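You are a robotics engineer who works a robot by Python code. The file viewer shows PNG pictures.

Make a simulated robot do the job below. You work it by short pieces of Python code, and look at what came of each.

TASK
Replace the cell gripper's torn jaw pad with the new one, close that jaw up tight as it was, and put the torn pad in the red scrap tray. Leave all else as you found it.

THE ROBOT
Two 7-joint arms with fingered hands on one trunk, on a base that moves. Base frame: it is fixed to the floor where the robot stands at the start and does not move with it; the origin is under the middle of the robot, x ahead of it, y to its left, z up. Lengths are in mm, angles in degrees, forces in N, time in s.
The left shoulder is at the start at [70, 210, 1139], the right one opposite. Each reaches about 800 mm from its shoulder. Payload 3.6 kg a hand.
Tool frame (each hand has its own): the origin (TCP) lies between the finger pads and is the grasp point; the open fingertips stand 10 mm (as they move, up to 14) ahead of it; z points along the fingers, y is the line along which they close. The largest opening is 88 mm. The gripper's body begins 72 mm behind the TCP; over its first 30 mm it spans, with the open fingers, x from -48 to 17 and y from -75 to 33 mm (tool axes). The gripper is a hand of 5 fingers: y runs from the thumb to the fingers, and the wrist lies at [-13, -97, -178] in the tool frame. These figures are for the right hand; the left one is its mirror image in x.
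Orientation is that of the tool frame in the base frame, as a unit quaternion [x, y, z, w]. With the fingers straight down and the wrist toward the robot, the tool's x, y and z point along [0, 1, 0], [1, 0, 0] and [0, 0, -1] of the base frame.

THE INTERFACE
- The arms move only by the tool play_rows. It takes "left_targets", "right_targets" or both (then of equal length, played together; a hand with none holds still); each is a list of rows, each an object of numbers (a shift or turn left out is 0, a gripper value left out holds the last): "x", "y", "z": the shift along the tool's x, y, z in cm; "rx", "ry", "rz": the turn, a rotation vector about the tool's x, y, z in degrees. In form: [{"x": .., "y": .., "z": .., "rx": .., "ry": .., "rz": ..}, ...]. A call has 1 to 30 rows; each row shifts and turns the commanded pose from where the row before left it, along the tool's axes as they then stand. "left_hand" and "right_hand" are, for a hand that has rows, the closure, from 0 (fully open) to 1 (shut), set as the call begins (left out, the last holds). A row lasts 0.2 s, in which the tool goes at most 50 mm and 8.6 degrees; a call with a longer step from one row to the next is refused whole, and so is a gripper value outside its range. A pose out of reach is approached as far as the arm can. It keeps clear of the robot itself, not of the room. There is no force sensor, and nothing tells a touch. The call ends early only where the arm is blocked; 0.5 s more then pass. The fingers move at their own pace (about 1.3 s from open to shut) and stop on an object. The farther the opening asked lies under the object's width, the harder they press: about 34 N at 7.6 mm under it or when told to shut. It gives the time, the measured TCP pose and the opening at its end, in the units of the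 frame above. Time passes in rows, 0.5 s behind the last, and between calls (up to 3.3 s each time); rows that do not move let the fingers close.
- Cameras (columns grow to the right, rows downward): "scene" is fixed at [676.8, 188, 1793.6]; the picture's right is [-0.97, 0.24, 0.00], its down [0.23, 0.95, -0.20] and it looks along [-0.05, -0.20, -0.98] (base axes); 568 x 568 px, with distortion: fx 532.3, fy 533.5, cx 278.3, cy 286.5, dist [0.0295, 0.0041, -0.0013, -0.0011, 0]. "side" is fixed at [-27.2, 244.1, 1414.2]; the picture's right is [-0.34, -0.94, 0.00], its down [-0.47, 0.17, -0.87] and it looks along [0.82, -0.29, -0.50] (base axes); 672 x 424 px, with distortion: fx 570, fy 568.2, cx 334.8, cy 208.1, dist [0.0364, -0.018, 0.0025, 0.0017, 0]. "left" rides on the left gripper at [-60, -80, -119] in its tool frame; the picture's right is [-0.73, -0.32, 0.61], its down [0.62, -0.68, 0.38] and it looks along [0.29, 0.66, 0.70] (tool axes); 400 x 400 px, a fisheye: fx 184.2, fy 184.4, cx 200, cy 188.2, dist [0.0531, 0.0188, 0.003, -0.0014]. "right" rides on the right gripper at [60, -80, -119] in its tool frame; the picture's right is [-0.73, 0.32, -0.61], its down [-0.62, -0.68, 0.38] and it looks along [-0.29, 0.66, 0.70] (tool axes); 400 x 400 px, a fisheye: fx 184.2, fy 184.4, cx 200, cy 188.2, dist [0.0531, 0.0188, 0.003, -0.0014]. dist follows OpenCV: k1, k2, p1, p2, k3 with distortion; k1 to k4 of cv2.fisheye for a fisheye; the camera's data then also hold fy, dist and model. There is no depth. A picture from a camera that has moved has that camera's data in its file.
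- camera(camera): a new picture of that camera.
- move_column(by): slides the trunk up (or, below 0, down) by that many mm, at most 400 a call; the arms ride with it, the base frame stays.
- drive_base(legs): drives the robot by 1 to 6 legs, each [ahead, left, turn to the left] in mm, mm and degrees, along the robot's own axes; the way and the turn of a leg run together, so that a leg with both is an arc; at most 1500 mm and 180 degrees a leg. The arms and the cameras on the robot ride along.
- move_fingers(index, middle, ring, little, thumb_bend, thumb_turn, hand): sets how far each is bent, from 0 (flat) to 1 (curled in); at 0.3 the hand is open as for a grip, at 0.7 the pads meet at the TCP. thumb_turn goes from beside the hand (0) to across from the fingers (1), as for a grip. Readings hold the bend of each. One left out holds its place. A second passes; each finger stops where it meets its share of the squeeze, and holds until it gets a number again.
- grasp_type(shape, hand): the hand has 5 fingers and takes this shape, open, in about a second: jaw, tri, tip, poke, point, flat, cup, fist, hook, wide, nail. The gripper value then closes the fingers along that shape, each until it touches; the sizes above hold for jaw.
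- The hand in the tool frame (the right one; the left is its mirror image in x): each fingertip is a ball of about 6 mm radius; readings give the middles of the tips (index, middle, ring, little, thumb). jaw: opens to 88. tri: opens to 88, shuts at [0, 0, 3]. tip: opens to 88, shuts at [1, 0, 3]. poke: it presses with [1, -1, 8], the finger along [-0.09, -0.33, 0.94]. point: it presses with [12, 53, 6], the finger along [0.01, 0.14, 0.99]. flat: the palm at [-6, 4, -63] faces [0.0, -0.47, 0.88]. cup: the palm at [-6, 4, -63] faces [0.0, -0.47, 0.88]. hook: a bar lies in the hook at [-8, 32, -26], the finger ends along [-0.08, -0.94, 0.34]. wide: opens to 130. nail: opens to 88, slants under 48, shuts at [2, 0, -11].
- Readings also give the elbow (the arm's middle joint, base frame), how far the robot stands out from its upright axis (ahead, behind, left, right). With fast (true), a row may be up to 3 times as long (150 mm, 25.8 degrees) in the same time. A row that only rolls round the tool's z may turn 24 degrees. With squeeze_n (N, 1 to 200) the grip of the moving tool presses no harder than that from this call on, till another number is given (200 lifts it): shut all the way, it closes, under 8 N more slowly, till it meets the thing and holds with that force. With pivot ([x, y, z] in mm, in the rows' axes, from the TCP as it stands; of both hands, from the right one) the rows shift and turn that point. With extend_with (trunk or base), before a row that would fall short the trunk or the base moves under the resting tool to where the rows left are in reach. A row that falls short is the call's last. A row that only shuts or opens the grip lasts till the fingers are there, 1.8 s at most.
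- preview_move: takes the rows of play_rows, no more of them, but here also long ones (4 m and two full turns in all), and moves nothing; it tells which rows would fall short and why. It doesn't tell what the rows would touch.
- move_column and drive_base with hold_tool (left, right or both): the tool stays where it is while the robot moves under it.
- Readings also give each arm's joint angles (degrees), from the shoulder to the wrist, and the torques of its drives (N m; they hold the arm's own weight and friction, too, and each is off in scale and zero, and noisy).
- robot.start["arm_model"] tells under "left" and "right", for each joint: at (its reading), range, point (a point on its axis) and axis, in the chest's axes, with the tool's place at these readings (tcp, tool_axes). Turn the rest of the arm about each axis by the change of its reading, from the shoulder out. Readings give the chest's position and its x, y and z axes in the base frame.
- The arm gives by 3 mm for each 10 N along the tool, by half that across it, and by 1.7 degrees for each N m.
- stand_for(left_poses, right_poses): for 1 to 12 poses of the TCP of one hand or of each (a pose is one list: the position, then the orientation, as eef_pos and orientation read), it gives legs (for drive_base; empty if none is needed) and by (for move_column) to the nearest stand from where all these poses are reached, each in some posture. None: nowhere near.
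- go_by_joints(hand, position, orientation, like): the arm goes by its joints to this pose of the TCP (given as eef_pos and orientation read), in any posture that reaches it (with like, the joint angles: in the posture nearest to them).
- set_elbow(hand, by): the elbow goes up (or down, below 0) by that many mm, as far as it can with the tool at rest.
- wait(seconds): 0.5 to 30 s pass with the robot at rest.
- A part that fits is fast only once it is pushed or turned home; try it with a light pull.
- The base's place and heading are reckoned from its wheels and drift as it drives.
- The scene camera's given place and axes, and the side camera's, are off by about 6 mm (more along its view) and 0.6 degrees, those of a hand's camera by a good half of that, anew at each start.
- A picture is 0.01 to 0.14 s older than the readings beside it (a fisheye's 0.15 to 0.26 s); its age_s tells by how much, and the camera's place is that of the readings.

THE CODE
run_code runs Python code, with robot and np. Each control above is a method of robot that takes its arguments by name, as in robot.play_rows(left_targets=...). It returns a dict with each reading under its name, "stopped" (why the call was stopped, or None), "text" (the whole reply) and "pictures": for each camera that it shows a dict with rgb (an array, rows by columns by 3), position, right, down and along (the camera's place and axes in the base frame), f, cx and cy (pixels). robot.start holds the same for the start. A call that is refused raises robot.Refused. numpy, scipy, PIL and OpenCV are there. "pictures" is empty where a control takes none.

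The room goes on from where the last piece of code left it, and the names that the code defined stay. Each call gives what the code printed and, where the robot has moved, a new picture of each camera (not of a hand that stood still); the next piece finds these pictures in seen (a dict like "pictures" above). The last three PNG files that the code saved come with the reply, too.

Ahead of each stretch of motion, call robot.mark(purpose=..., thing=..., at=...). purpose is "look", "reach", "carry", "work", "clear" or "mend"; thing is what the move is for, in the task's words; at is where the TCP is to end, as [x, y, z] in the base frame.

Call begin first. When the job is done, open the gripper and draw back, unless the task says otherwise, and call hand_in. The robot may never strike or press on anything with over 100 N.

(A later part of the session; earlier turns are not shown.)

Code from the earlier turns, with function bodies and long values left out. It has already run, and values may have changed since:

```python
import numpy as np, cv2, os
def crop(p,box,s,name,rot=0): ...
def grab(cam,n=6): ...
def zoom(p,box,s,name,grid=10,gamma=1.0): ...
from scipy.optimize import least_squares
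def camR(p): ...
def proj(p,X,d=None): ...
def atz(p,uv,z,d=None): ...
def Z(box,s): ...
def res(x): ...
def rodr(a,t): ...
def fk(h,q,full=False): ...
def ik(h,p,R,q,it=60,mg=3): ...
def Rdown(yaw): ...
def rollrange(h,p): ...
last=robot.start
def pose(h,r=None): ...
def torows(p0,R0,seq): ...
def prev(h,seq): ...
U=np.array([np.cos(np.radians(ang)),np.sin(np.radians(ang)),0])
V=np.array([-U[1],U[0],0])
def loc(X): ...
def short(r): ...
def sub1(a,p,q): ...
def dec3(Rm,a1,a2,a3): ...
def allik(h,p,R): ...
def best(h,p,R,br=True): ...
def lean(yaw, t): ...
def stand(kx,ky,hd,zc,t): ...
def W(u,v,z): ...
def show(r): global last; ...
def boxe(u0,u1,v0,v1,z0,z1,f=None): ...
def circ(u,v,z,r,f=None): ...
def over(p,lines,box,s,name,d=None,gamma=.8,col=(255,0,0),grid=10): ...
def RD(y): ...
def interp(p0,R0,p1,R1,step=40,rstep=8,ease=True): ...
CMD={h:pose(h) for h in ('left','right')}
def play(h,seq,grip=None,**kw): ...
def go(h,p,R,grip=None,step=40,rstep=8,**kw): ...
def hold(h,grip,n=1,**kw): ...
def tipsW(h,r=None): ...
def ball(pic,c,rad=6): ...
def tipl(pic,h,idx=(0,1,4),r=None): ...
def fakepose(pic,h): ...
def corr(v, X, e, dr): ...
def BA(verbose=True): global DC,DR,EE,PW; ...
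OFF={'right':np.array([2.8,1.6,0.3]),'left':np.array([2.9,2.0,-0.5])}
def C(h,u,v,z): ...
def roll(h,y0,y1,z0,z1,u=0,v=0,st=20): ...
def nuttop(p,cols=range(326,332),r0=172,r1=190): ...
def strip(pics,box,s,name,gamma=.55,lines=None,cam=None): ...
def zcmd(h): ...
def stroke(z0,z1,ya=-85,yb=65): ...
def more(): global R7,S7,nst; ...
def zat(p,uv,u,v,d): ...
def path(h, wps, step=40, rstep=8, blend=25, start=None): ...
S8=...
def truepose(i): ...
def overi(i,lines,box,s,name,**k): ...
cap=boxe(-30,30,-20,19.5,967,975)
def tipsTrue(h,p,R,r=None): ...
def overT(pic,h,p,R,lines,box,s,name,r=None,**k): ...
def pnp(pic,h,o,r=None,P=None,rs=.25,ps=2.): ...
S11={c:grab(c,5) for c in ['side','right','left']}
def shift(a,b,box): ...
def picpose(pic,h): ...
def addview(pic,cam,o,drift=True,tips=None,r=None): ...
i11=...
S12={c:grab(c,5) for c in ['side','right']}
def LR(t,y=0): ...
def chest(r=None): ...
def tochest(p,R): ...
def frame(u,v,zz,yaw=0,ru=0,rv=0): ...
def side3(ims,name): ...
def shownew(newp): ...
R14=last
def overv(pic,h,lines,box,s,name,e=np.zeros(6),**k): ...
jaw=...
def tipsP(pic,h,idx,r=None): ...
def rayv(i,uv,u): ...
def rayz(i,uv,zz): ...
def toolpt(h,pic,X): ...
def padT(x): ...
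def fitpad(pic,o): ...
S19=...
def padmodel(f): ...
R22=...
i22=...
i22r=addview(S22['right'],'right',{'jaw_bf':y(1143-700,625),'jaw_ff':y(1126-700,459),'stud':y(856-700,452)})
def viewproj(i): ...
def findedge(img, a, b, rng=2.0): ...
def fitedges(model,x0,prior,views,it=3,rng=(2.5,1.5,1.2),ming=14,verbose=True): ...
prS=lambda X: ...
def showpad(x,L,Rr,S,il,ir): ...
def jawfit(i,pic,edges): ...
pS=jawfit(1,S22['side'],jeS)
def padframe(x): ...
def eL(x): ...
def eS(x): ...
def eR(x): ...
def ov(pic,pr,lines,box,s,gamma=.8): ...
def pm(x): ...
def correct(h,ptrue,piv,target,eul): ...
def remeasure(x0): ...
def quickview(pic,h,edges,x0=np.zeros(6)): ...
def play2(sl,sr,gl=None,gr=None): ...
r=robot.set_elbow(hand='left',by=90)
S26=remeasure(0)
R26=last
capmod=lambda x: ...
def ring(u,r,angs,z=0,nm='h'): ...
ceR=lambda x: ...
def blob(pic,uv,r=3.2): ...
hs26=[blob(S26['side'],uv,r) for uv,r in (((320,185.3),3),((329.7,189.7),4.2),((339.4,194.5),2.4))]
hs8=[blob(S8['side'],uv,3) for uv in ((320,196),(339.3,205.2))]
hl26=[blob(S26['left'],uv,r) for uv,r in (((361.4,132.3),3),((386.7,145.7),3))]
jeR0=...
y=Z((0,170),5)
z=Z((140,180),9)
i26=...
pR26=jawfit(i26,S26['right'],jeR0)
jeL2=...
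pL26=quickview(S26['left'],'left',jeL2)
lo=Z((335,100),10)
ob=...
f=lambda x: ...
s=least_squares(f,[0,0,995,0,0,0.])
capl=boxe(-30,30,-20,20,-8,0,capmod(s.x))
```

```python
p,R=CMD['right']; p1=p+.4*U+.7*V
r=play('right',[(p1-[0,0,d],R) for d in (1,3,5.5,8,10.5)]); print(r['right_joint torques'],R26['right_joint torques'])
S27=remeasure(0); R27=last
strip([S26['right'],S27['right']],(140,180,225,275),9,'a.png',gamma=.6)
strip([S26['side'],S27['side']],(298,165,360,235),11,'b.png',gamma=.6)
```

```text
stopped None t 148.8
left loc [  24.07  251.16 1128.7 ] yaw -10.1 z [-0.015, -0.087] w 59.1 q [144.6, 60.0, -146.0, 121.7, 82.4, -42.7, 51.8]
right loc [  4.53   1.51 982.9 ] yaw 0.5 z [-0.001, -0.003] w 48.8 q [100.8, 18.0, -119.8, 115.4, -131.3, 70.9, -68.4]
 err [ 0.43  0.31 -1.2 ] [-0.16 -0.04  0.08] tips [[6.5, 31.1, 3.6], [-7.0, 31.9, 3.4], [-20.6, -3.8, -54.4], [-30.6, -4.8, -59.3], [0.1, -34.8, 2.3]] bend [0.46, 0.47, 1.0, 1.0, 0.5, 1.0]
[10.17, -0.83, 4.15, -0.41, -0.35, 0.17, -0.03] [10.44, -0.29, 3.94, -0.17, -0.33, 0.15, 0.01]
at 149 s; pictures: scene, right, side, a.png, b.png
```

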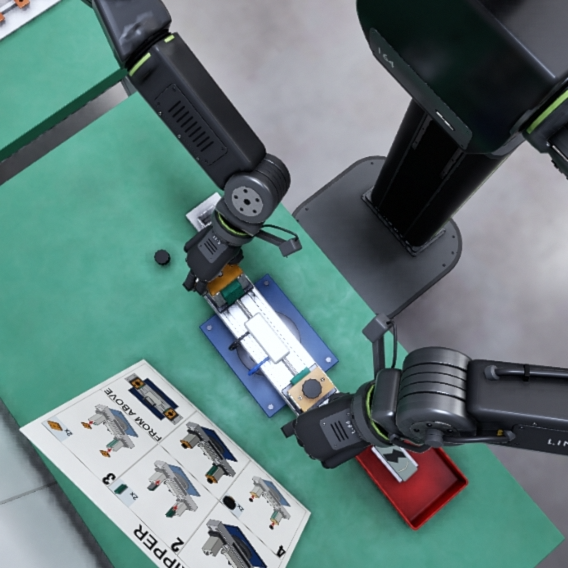

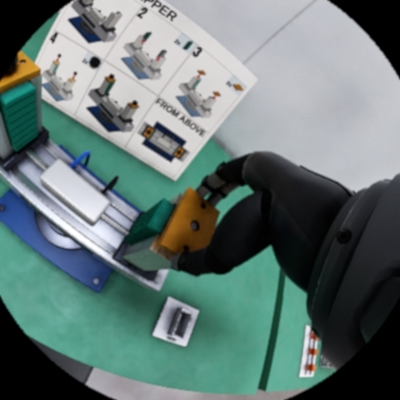

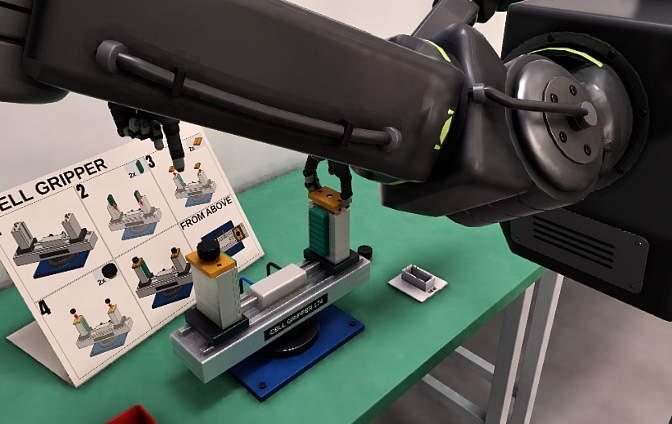

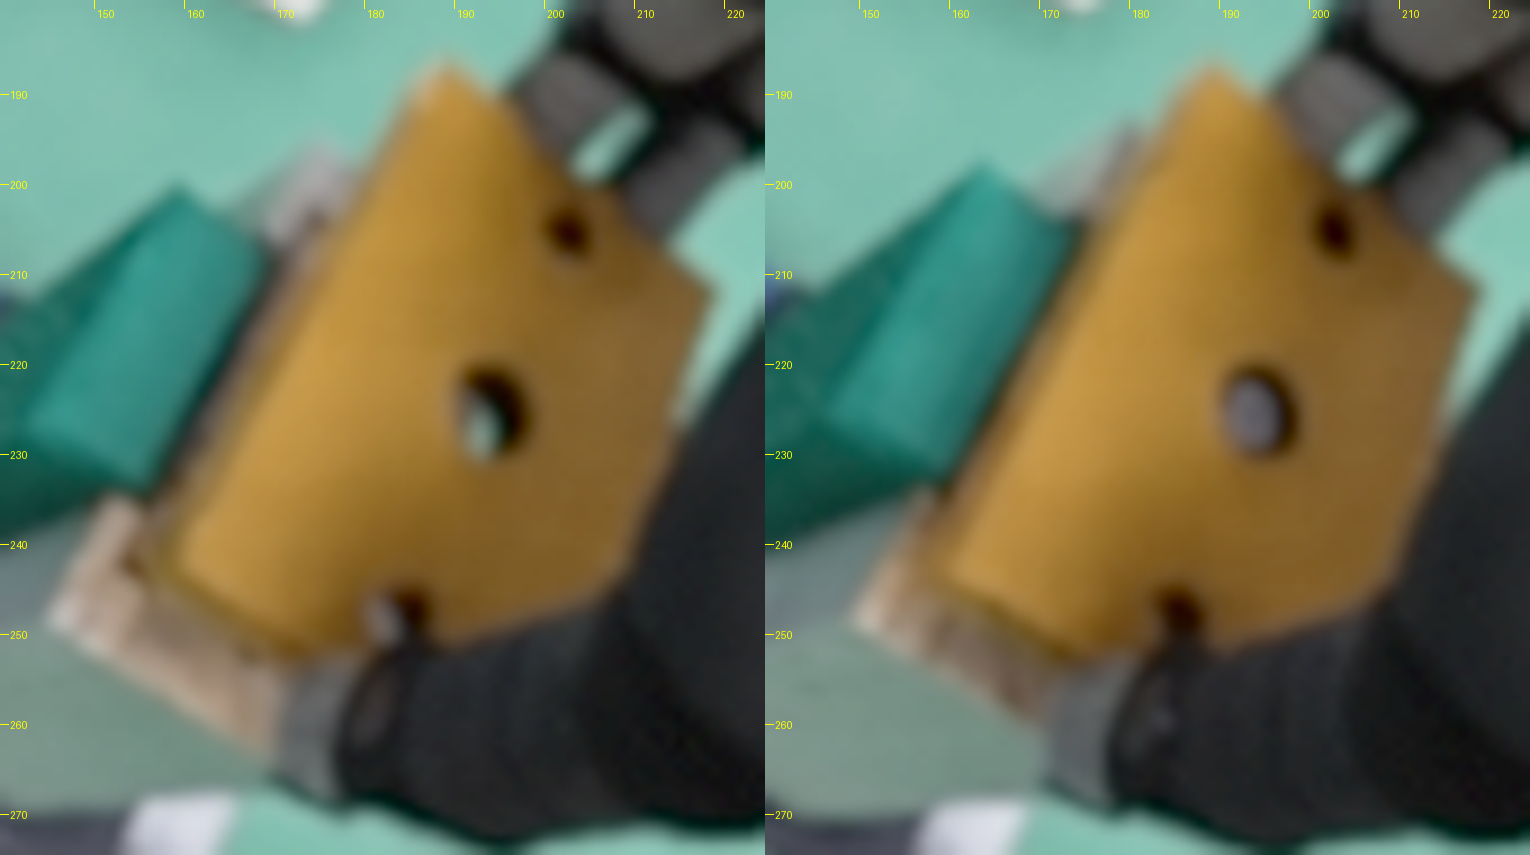

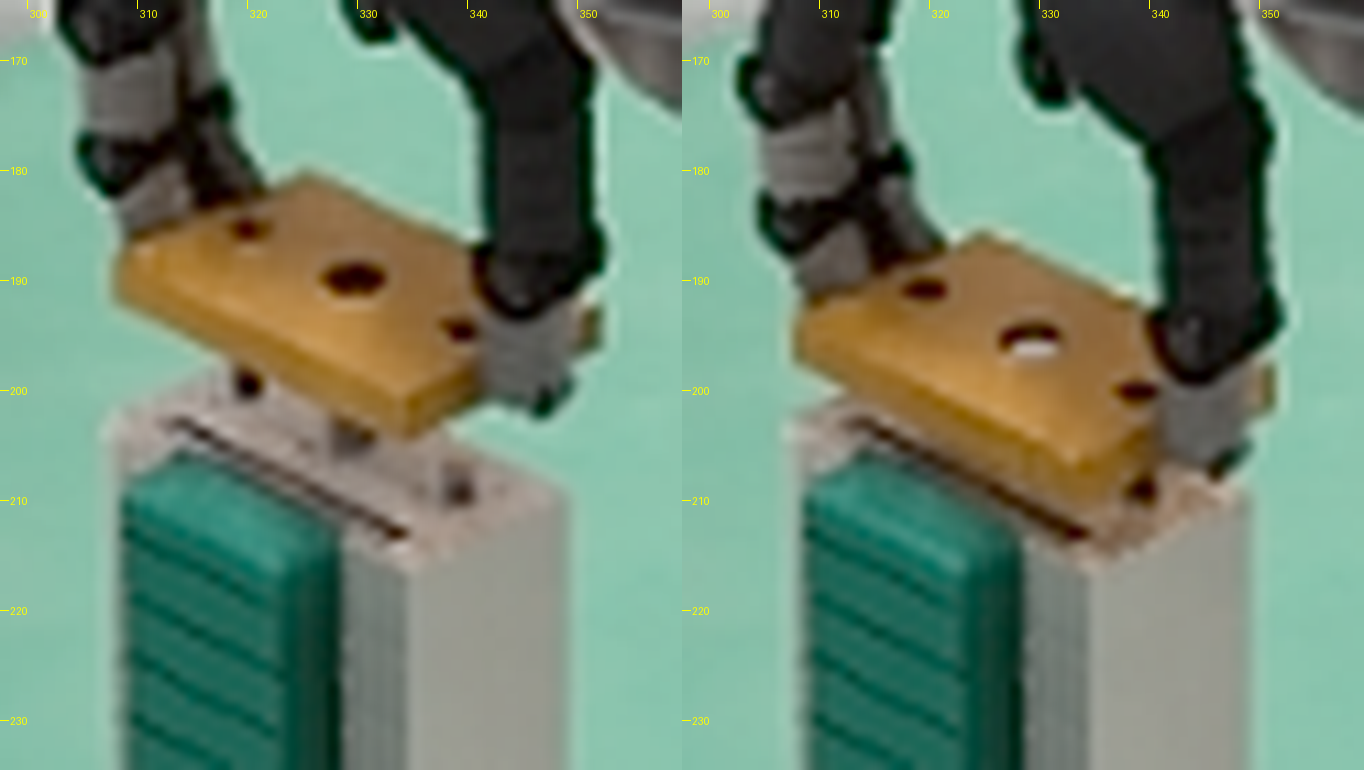

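```python
p,R=CMD['right']; p1=p-.25*U-.3*V
robot.mark(purpose='work',thing='orange cap: seat on its pins',at=(p1-[0,0,10.3]).tolist())
r=play('right',[(p1-[0,0,d],R) for d in (1.5,3.5,6,8.5,10.3)]); print(r['right_joint torques'],R27['right_joint torques'])
S28=remeasure(0); R28=last
strip([S11['right'],S28['right']],(140,180,225,275),9,'a.png',gamma=.6)
strip([S11['side'],S28['side']],(298,175,360,235),12,'b.png',gamma=.6)
```

```text
stopped None t 150.1
left loc [  23.47  250.34 1127.3 ] yaw -10.1 z [-0.016, -0.085] w 59.1 q [144.6, 60.0, -146.0, 121.7, 82.4, -42.7, 51.8]
right loc [  4.93   1.66 973.4 ] yaw 0.5 z [0.001, -0.002] w 48.8 q [99.6, 17.8, -120.5, 114.9, -132.7, 70.6, -67.8]
 err [ 1.08  0.76 -0.4 ] [-0.06 -0.1   0.08] tips [[6.5, 31.1, 3.6], [-7.0, 31.9, 3.4], [-20.6, -3.8, -54.4], [-30.6, -4.8, -59.3], [1.4, -35.2, 3.0]] bend [0.46, 0.47, 1.0, 1.0, 0.51, 0.99]
[10.42, -0.67, 3.61, -0.15, -0.28, 0.03, 0.11] [10.17, -0.83, 4.15, -0.41, -0.35, 0.17, -0.03]
at 150 s; pictures: scene, right, side, a.png, b.png
```

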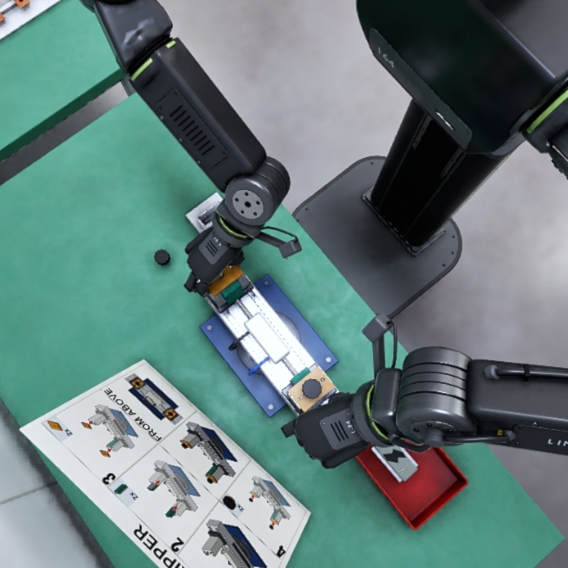

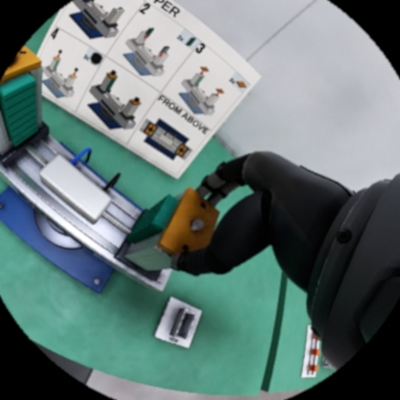

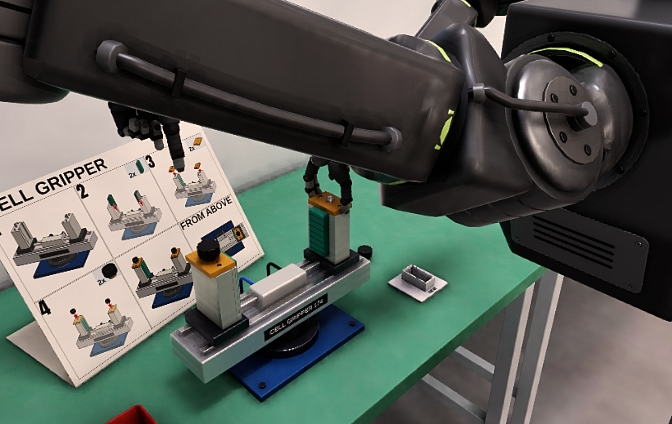

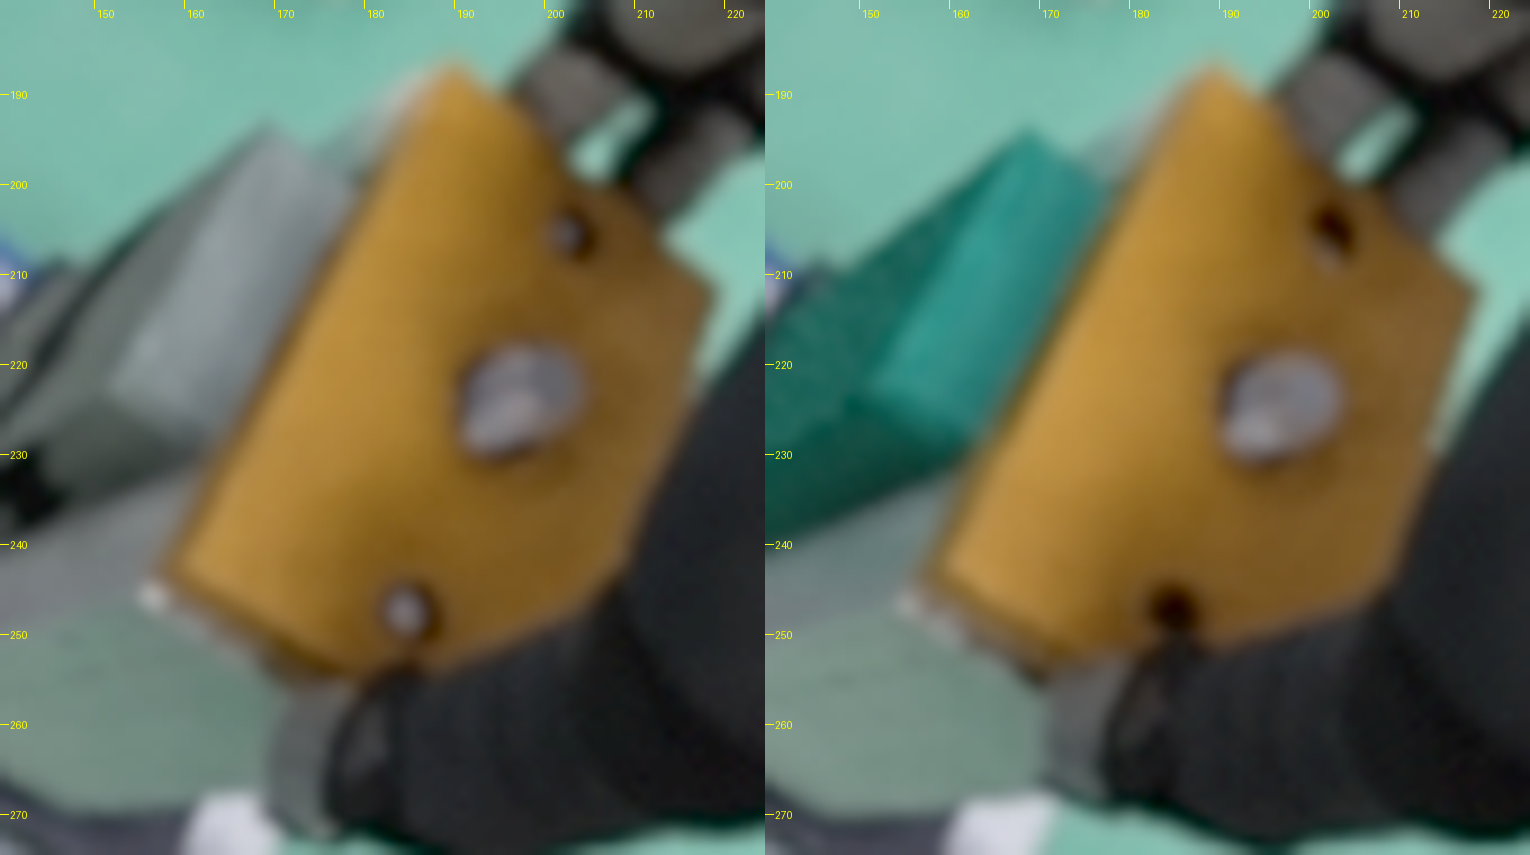

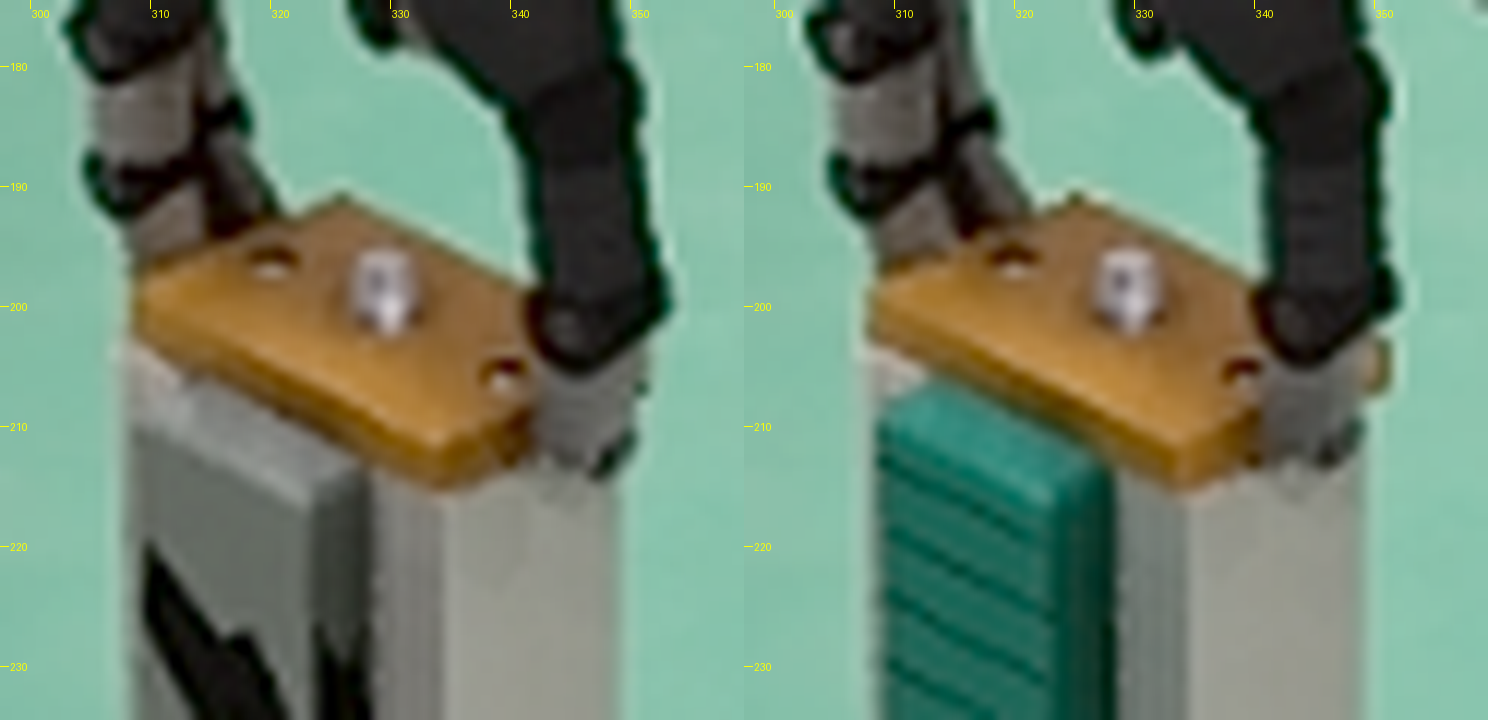

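```python
y=Z((130,190),5); w=Z((0,40),4); sd=Z((295,165),9)
ob=[(viewproj(i22),y(889,73)),(viewproj(i22r),w(349,787)),(viewproj(1),sd(631,763)),(viewproj(0),blob({'rgb':S19['scene']['rgb'][:,:,1:2]},(162,257.5),10))]
s=least_squares(lambda x:np.concatenate([pr(W(*x))[0]-uv for pr,uv in ob]),[60,-150,785.]); print(s.x,s.fun.round(1)); nutp=s.x
pc,Rc=CMD['right']
OFF['right']=np.array([3.2,1.4,-0.5])
seq=path('right',[(pc+[0,0,30],Rc,20),(C('right',25,-80,1015),RD(15)),(C('right',nutp[0],nutp[1],940),RD(35)),(C('right',nutp[0],nutp[1],810),RD(35)),(C('right',nutp[0],nutp[1],780.5),RD(35),15)])
r=prev('right',seq); print(len(seq),short(r))
if 'every row' in r['text']:
    robot.mark(purpose='clear',thing='orange cap',at=(pc+[0,0,30]).tolist())
    r=hold('right',.15,squeeze_n=200)
    r=play('right',seq[:3])
    robot.mark(purpose='reach',thing='thumb nut on the bench',at=seq[-1][0].tolist())
    r=play('right',seq[3:],grip=.42)
    S29=remeasure(0); R29=last
    strip([S8['right'],S29['right']],(160,180,240,265),9,'a.png',gamma=.6)
    strip([S8['side'],S29['side']],(298,180,385,265),9,'b.png',gamma=.6)
```

```text
[  58.06 -149.31  783.67] [-0.2  0.  -0.2 -0.5 -0.5  0.6 -0.7 -1.3]
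13 every row is in reach
stopped None t 151.7
left loc [  23.55  250.52 1127.1 ] yaw -10.1 z [-0.015, -0.087] w 59.1 q [144.6, 60.0, -146.0, 121.7, 82.4, -42.7, 51.8]
right loc [  3.97  -0.43 973.2 ] yaw 0.5 z [-0.001, -0.003] w 74.7 q [99.5, 17.7, -120.5, 115.0, -132.8, 70.7, -67.6]
 err [ 0.12 -1.33 -0.6 ] [-0.16 -0.04  0.08] tips [[7.1, 43.7, 3.6], [-7.0, 43.7, 3.5], [-21.3, -6.2, -47.6], [-30.5, -6.3, -52.6], [0.3, -43.9, 1.9]] bend [0.36, 0.36, 0.96, 0.97, 0.37, 0.98]
stopped None t 153.0
left loc [  23.57  249.85 1127.3 ] yaw -10.1 z [-0.016, -0.085] w 59.1 q [144.5, 60.0, -146.0, 121.7, 82.4, -42.7, 51.8]
right loc [  13.32  -34.22 1006.8 ] yaw 6.4 z [-0.0, -0.003] w 74.7 q [105.2, 26.8, -120.7, 119.4, -130.7, 64.6, -78.2]
 err [-0.8  -1.6  -1.51] [-0.16 -0.04 -0.16] tips [[7.1, 43.7, 3.6], [-7.0, 43.7, 3.5], [-21.1, -6.0, -45.7], [-30.8, -6.5, -51.8], [0.3, -43.9, 1.9]] bend [0.36, 0.36, 0.95, 0.96, 0.37, 0.98]
stopped None t 155.8
left loc [  23.57  249.85 1127.3 ] yaw -10.1 z [-0.016, -0.085] w 59.1 q [144.6, 60.0, -146.1, 121.7, 82.4, -42.7, 51.8]
right loc [  63.03 -148.52  778.2 ] yaw 34.8 z [0.003, 0.0] w 51.3 q [68.2, 39.3, -115.8, 83.0, -146.4, 18.1, -125.5]
 err [ 1.77 -0.61 -1.8 ] [ 0.08 -0.14 -0.17] tips [[7.4, 31.1, 3.5], [-7.5, 30.7, 3.1], [-21.1, -6.0, -45.7], [-30.1, -7.4, -51.6], [-0.1, -33.0, 2.2]] bend [0.47, 0.47, 0.95, 0.96, 0.48, 1.0]
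at 156 s; pictures: scene, right, side, a.png, b.png
```

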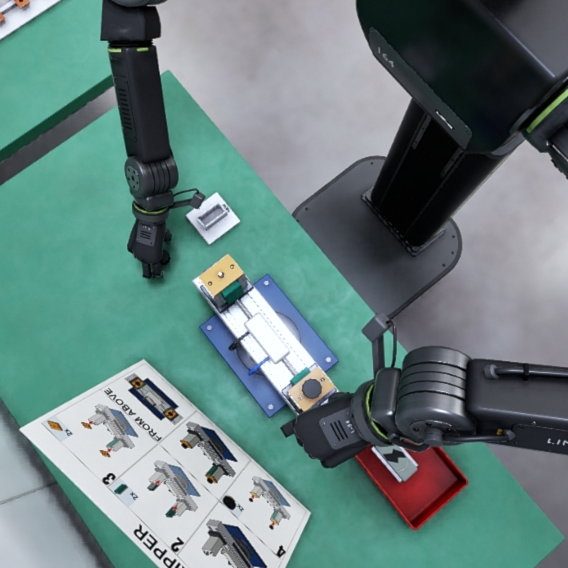

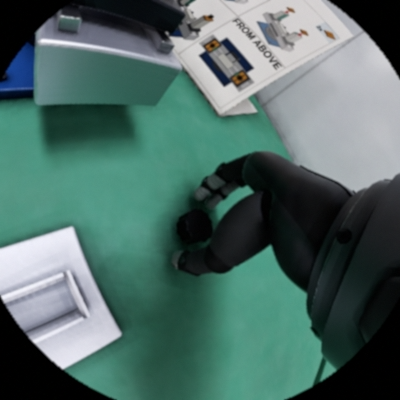

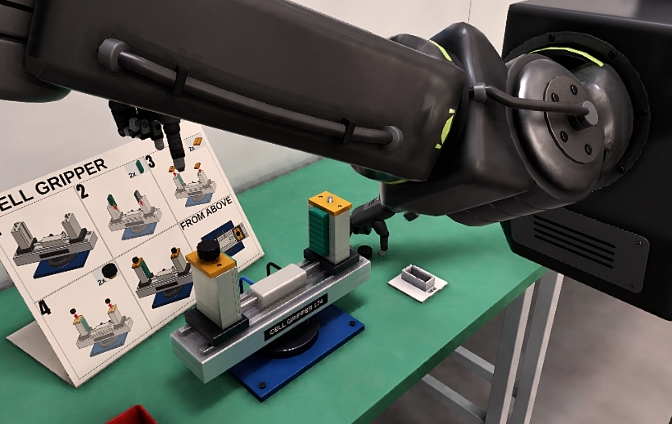

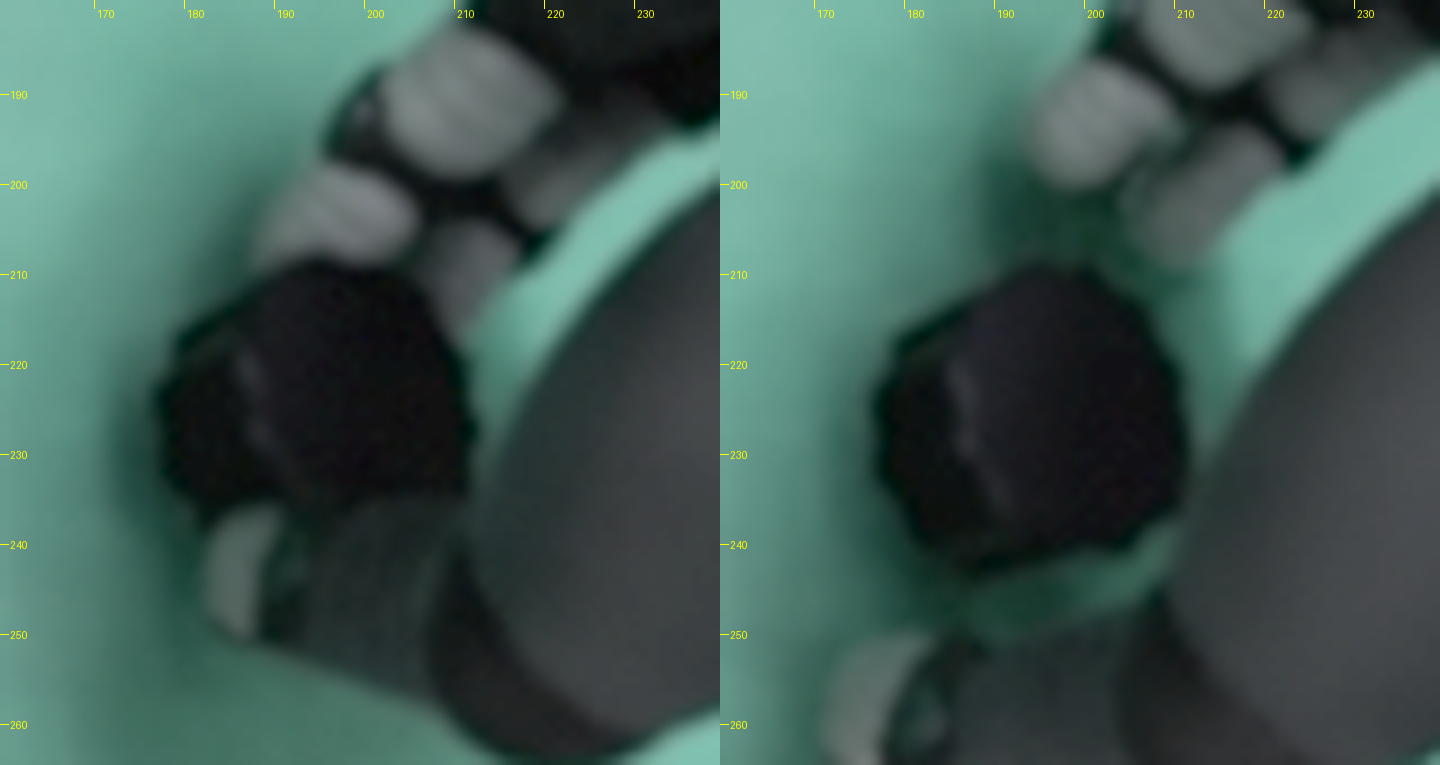

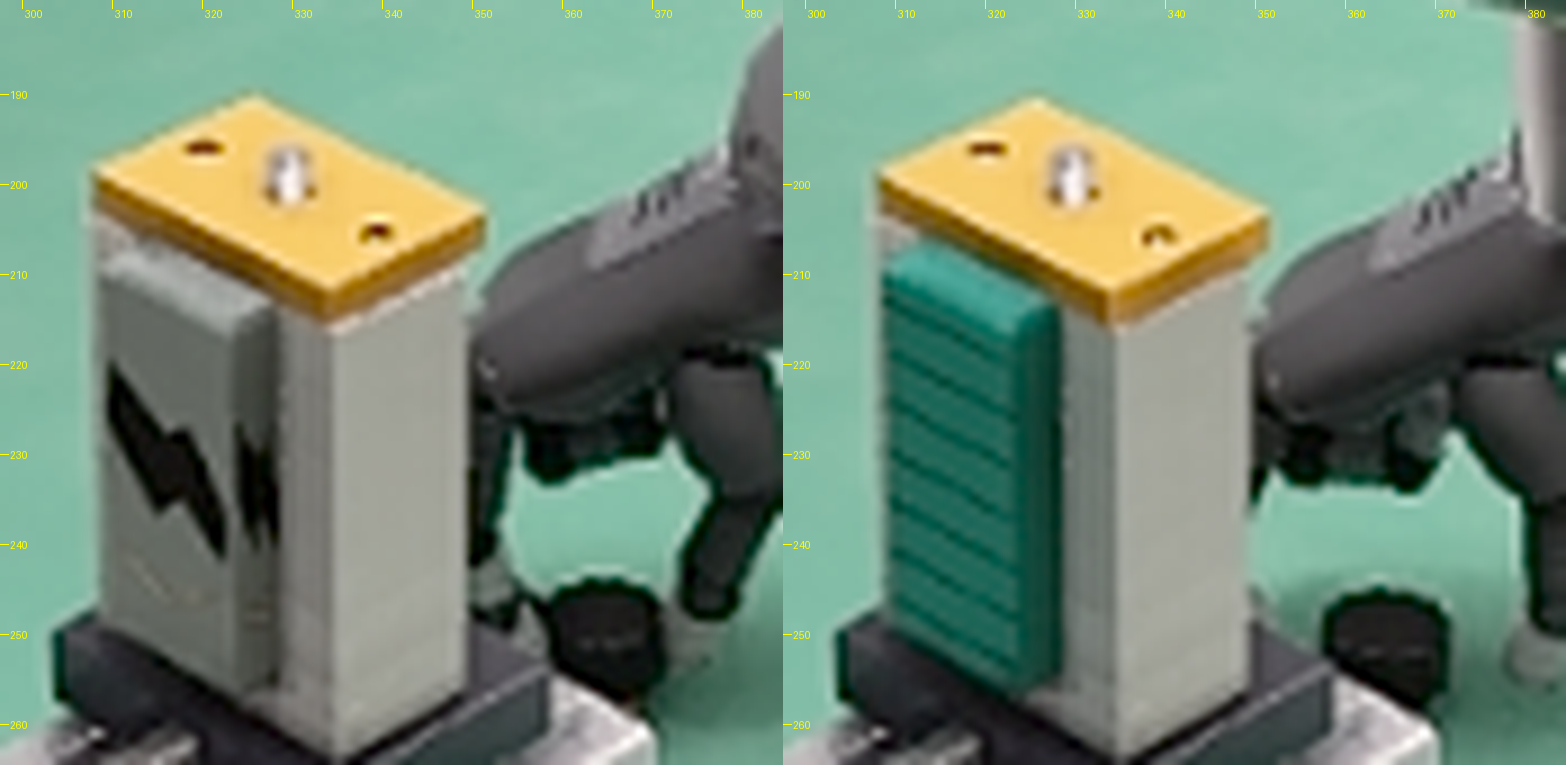

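```python
pn,Rn=CMD['right']
seq=path('right',[(pn+[0,0,25],Rn,15),(C('right',55,-145,950),RD(35)),(C('right',20,-70,1028),RD(45)),(C('right',-.3,-.2,1022),RD(65),25),(C('right',-.3,-.2,1002.5),RD(65),8)])
r=prev('right',seq); print(len(seq),short(r))
if 'every row' in r['text']:
    r=hold('right',1.0,n=3)
    S30=grab('right',4)
    robot.mark(purpose='carry',thing='thumb nut onto the stud',at=C('right',-.3,-.2,996).tolist())
    r=play('right',seq)
    S31=remeasure(0); R31=last
    strip([S7['right'],S30,S31['right']],(155,185,225,255),7,'a.png',gamma=.5)
    strip([S7['side'],S31['side']],(305,165,355,215),15,'b.png',gamma=.5)
    zoom(S31['left'],(340,105,400,175),14,'c.png',gamma=.55)
```

```text
15 every row is in reach
stopped None t 158.1
left loc [  23.67  249.81 1127.3 ] yaw -10.1 z [-0.017, -0.083] w 59.1 q [144.6, 60.0, -146.1, 121.7, 82.4, -42.7, 51.8]
right loc [  62.98 -148.61  778.2 ] yaw 34.8 z [0.003, 0.0] w 16.7 q [68.2, 39.3, -115.8, 83.0, -146.4, 18.2, -125.5]
 err [ 1.72 -0.71 -1.8 ] [ 0.08 -0.14 -0.17] tips [[6.7, 14.0, 3.1], [-7.9, 15.5, 2.9], [-20.9, -6.2, -50.4], [-30.7, -7.5, -55.7], [1.0, -19.4, 3.1]] bend [0.63, 0.62, 0.99, 1.0, 0.58, 1.0]
stopped None t 161.7
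left loc [  23.52  250.2  1127.2 ] yaw -10.1 z [-0.016, -0.085] w 59.1 q [144.7, 59.8, -146.5, 121.7, 82.3, -42.4, 52.0]
right loc [   3.35    0.84 1002.3 ] yaw 65.1 z [0.004, 0.0] w 14.5 q [102.4, 32.0, -119.9, 110.4, -102.0, 28.6, -159.3]
 err [ 0.45 -0.36  0.3 ] [ 0.11 -0.23  0.09] tips [[6.0, 12.6, 3.2], [-7.9, 15.5, 2.9], [-21.5, -4.4, -54.4], [-31.0, -4.6, -59.2], [-0.7, -18.8, 2.2]] bend [0.64, 0.62, 1.0, 1.0, 0.6, 1.0]
at 162 s; pictures: scene, right, side, a.png, b.png, c.png
```

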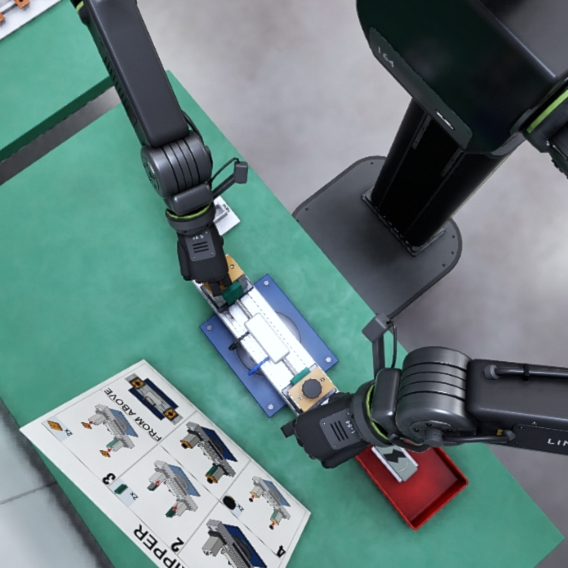

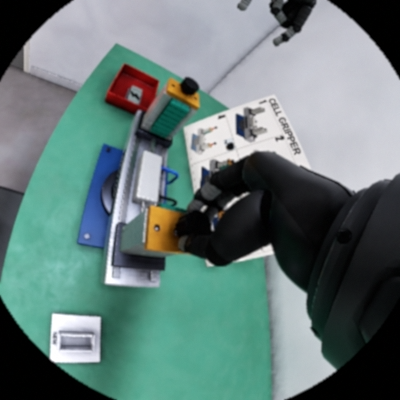

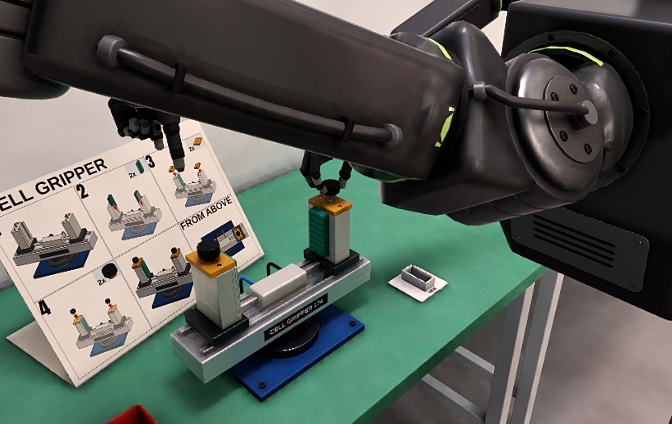

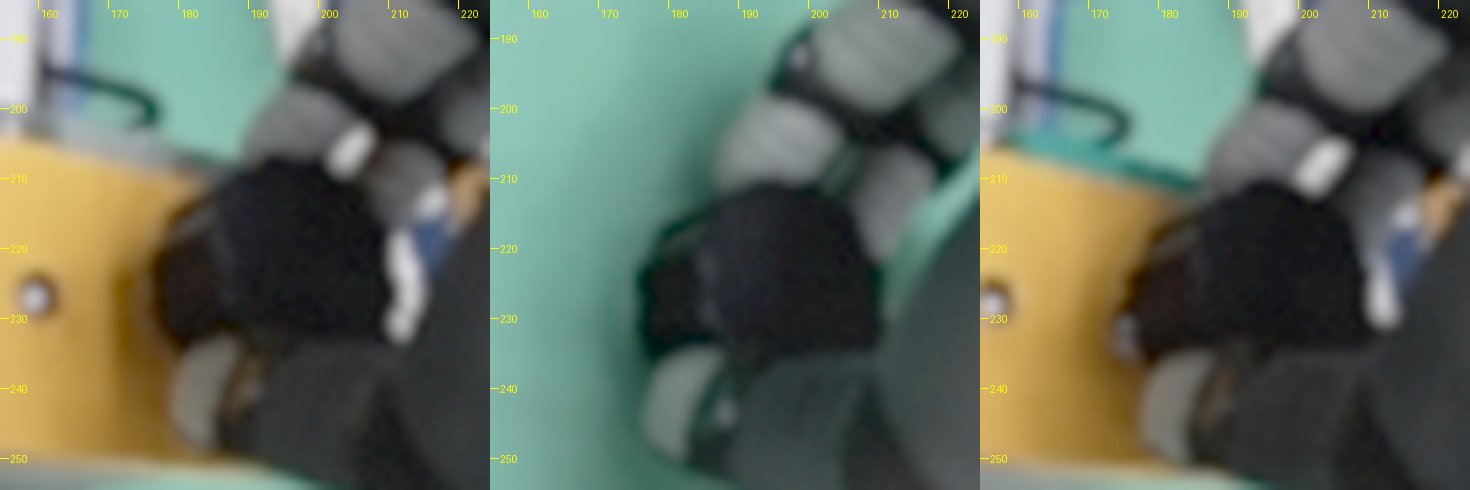

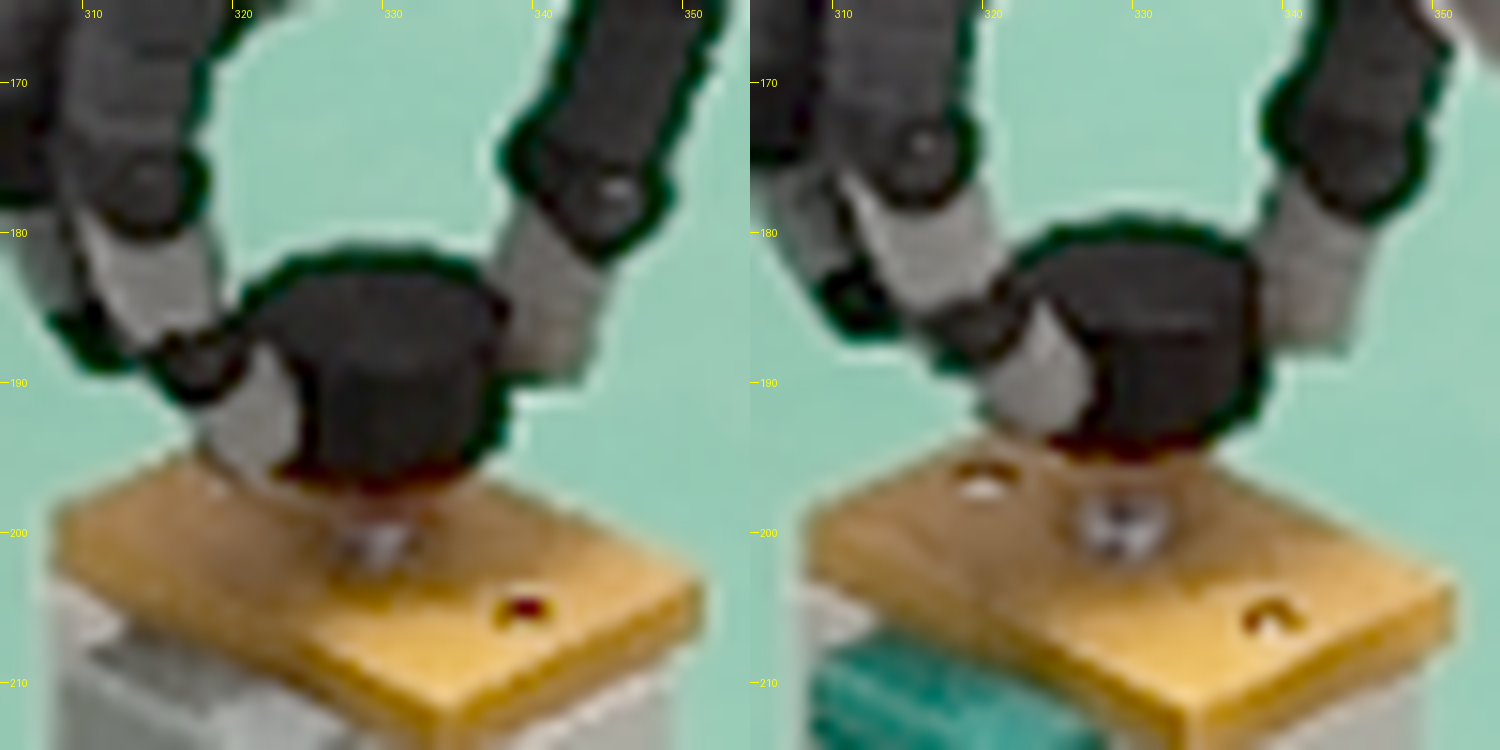

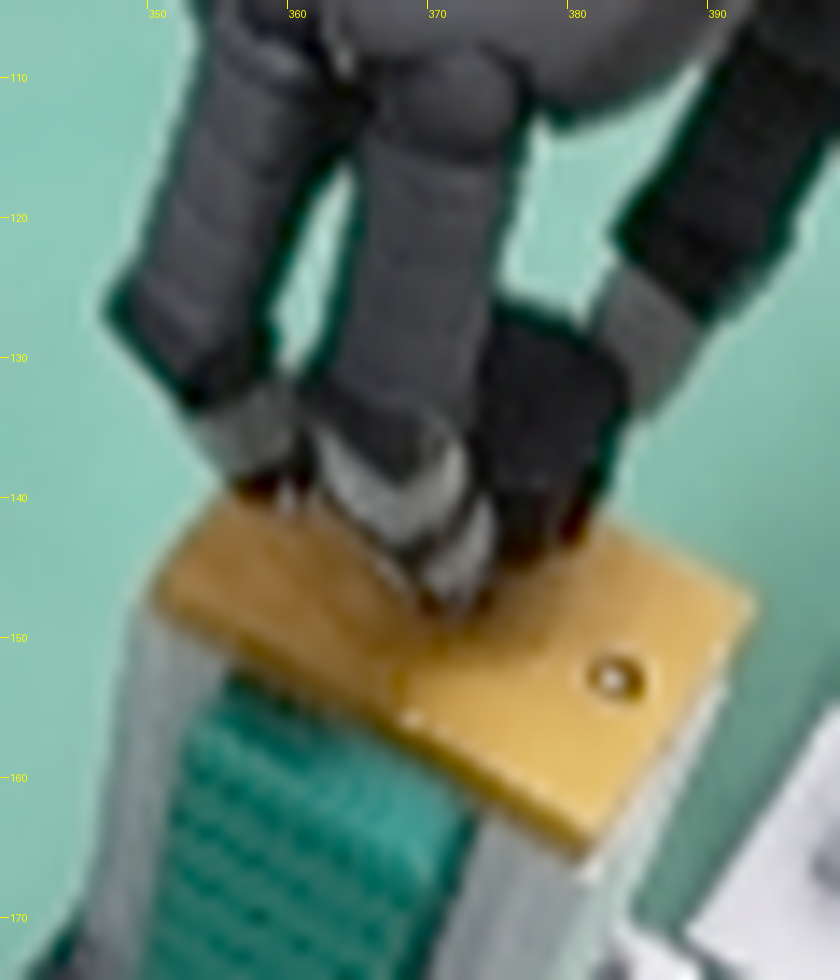

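```python
def arc(r,z,a0,a1,nm,st=30):
    return {nm+str(a):((r*np.cos(np.radians(a-st/2)),r*np.sin(np.radians(a-st/2)),z),(r*np.cos(np.radians(a+st/2)),r*np.sin(np.radians(a+st/2)),z),1) for a in np.arange(a0,a1+1,st)}
jeR65={'near top':((-30.1,17,8),(-30.1,-17,8),3),'back':((-27,-20.3,8),(-8,-20.3,8),2),'front':((-24,19.6,8),(-5,19.6,8),2),'fv':((-32.3,19.3,-8),(-32.3,19.3,-70),2)}
nutmod=lambda x:frame(x[0],x[1],x[2],0,x[3],x[4])
def nutfit(S,z0,useL=True):
    pr=quickview(S['right'],'right',jeR65)
    nS=lambda x:{**arc(x[5],0,-75,-15,'top'),**arc(x[5],-x[6],105,165,'bot'),'right':((-.7*x[5],-.71*x[5],-10),(-.7*x[5],-.71*x[5],-x[6]+1),1)}
    nR=lambda x:{**arc(x[5],0,0,90,'top'),**arc(x[5],-x[6],170,200,'bot')}
    vs=[(S['side']['rgb'],pS,nS,.25),(S['right']['rgb'],pr,nR,.4)]
    x=fitedges(nutmod,np.array([0,0,z0,0,0,14.3,14.]),np.array([4,4,4,.5,.5,.1,.3]),vs,ming=8,rng=(3,1.5,1.2))
    L=circ(0,0,0,x[5],nutmod(x))+circ(0,0,-x[6],x[5],nutmod(x))+circ(0,0,982,4)+cap
    return x,[ov(S['side'],pS,L,(310,172,350,212),12,.5),ov(S['right'],pr,L,(150,195,220,255),8,.5)]
x7,im7=nutfit(S7,1001.7); x31,im31=nutfit(S31,1005)
side3(im7,'a.png'); side3(im31,'b.png'); print(x31-x7)
```

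```text
(0, 'near top') [np.float64(-0.38), np.float64(-0.13), np.float64(-0.01)]
   (0, 'back') [np.float64(0.09), np.float64(-0.54)]
   (0, 'front') [np.float64(0.59), np.float64(0.58)]
   (0, 'fv') [np.float64(1.02), np.float64(1.02)]
x [-2.12  0.03  1.98 -0.07 -0.16 -0.01] sd [0.77 0.44 1.94 0.17 0.27 0.29]
   (0, 'top-75') [np.float64(-0.49)]
   (0, 'top-45') [np.float64(-0.33)]
   (0, 'top-15') [np.float64(0.08)]
   (0, 'bot105') [np.float64(-0.24)]
   (0, 'bot135') [np.float64(-0.28)]
   (0, 'bot165') [np.float64(-0.56)]
   (0, 'right') [np.float64(0.84)]
   (1, 'top0') [np.float64(0.31)]
   (1, 'top30') [np.float64(0.18)]
   (1, 'top60') [np.float64(-0.47)]
   (1, 'top90') [np.float64(-0.02)]
   (1, 'bot170') [np.float64(0.79)]
   (1, 'bot200') [np.float64(0.75)]
x [   0.89    0.41 1002.91   -0.34   -0.12   14.32   14.35] sd [0.63 0.36 0.47 0.65 0.52 0.1  0.44]
   (0, 'near top') [np.float64(-0.28), np.float64(-0.15), np.float64(-0.03)]
   (0, 'back') [np.float64(0.07), np.float64(-0.43)]
   (0, 'front') [np.float64(0.43), np.float64(0.56)]
   (0, 'fv') [np.float64(1.02), np.float64(1.02)]
x [-2.98 -0.86  1.19 -0.06 -0.16 -0.02] sd [0.59 0.38 1.53 0.17 0.27 0.29]
   (0, 'top-75') [np.float64(-0.43)]
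   (0, 'top-45') [np.float64(-0.18)]
   (0, 'top-15') [np.float64(0.32)]
   (0, 'bot105') [np.float64(-0.06)]
   (0, 'bot135') [np.float64(-0.43)]
   (0, 'bot165') [np.float64(-0.43)]
   (0, 'right') [np.float64(1.07)]
   (1, 'top0') [np.float64(0.18)]
   (1, 'top30') [np.float64(-0.06)]
   (1, 'top60') [np.float64(-0.17)]
   (1, 'top90') [np.float64(-0.03)]
   (1, 'bot170') [np.float64(0.47)]
   (1, 'bot200') [np.float64(1.08)]
x [   3.13   -1.8  1004.89   -0.25   -0.09   14.32   14.19] sd [0.52 0.32 0.4  0.58 0.51 0.1  0.33]
[ 2.25 -2.21  1.98  0.09  0.04 -0.   -0.15]
at 162 s; pictures: a.png, b.png
```

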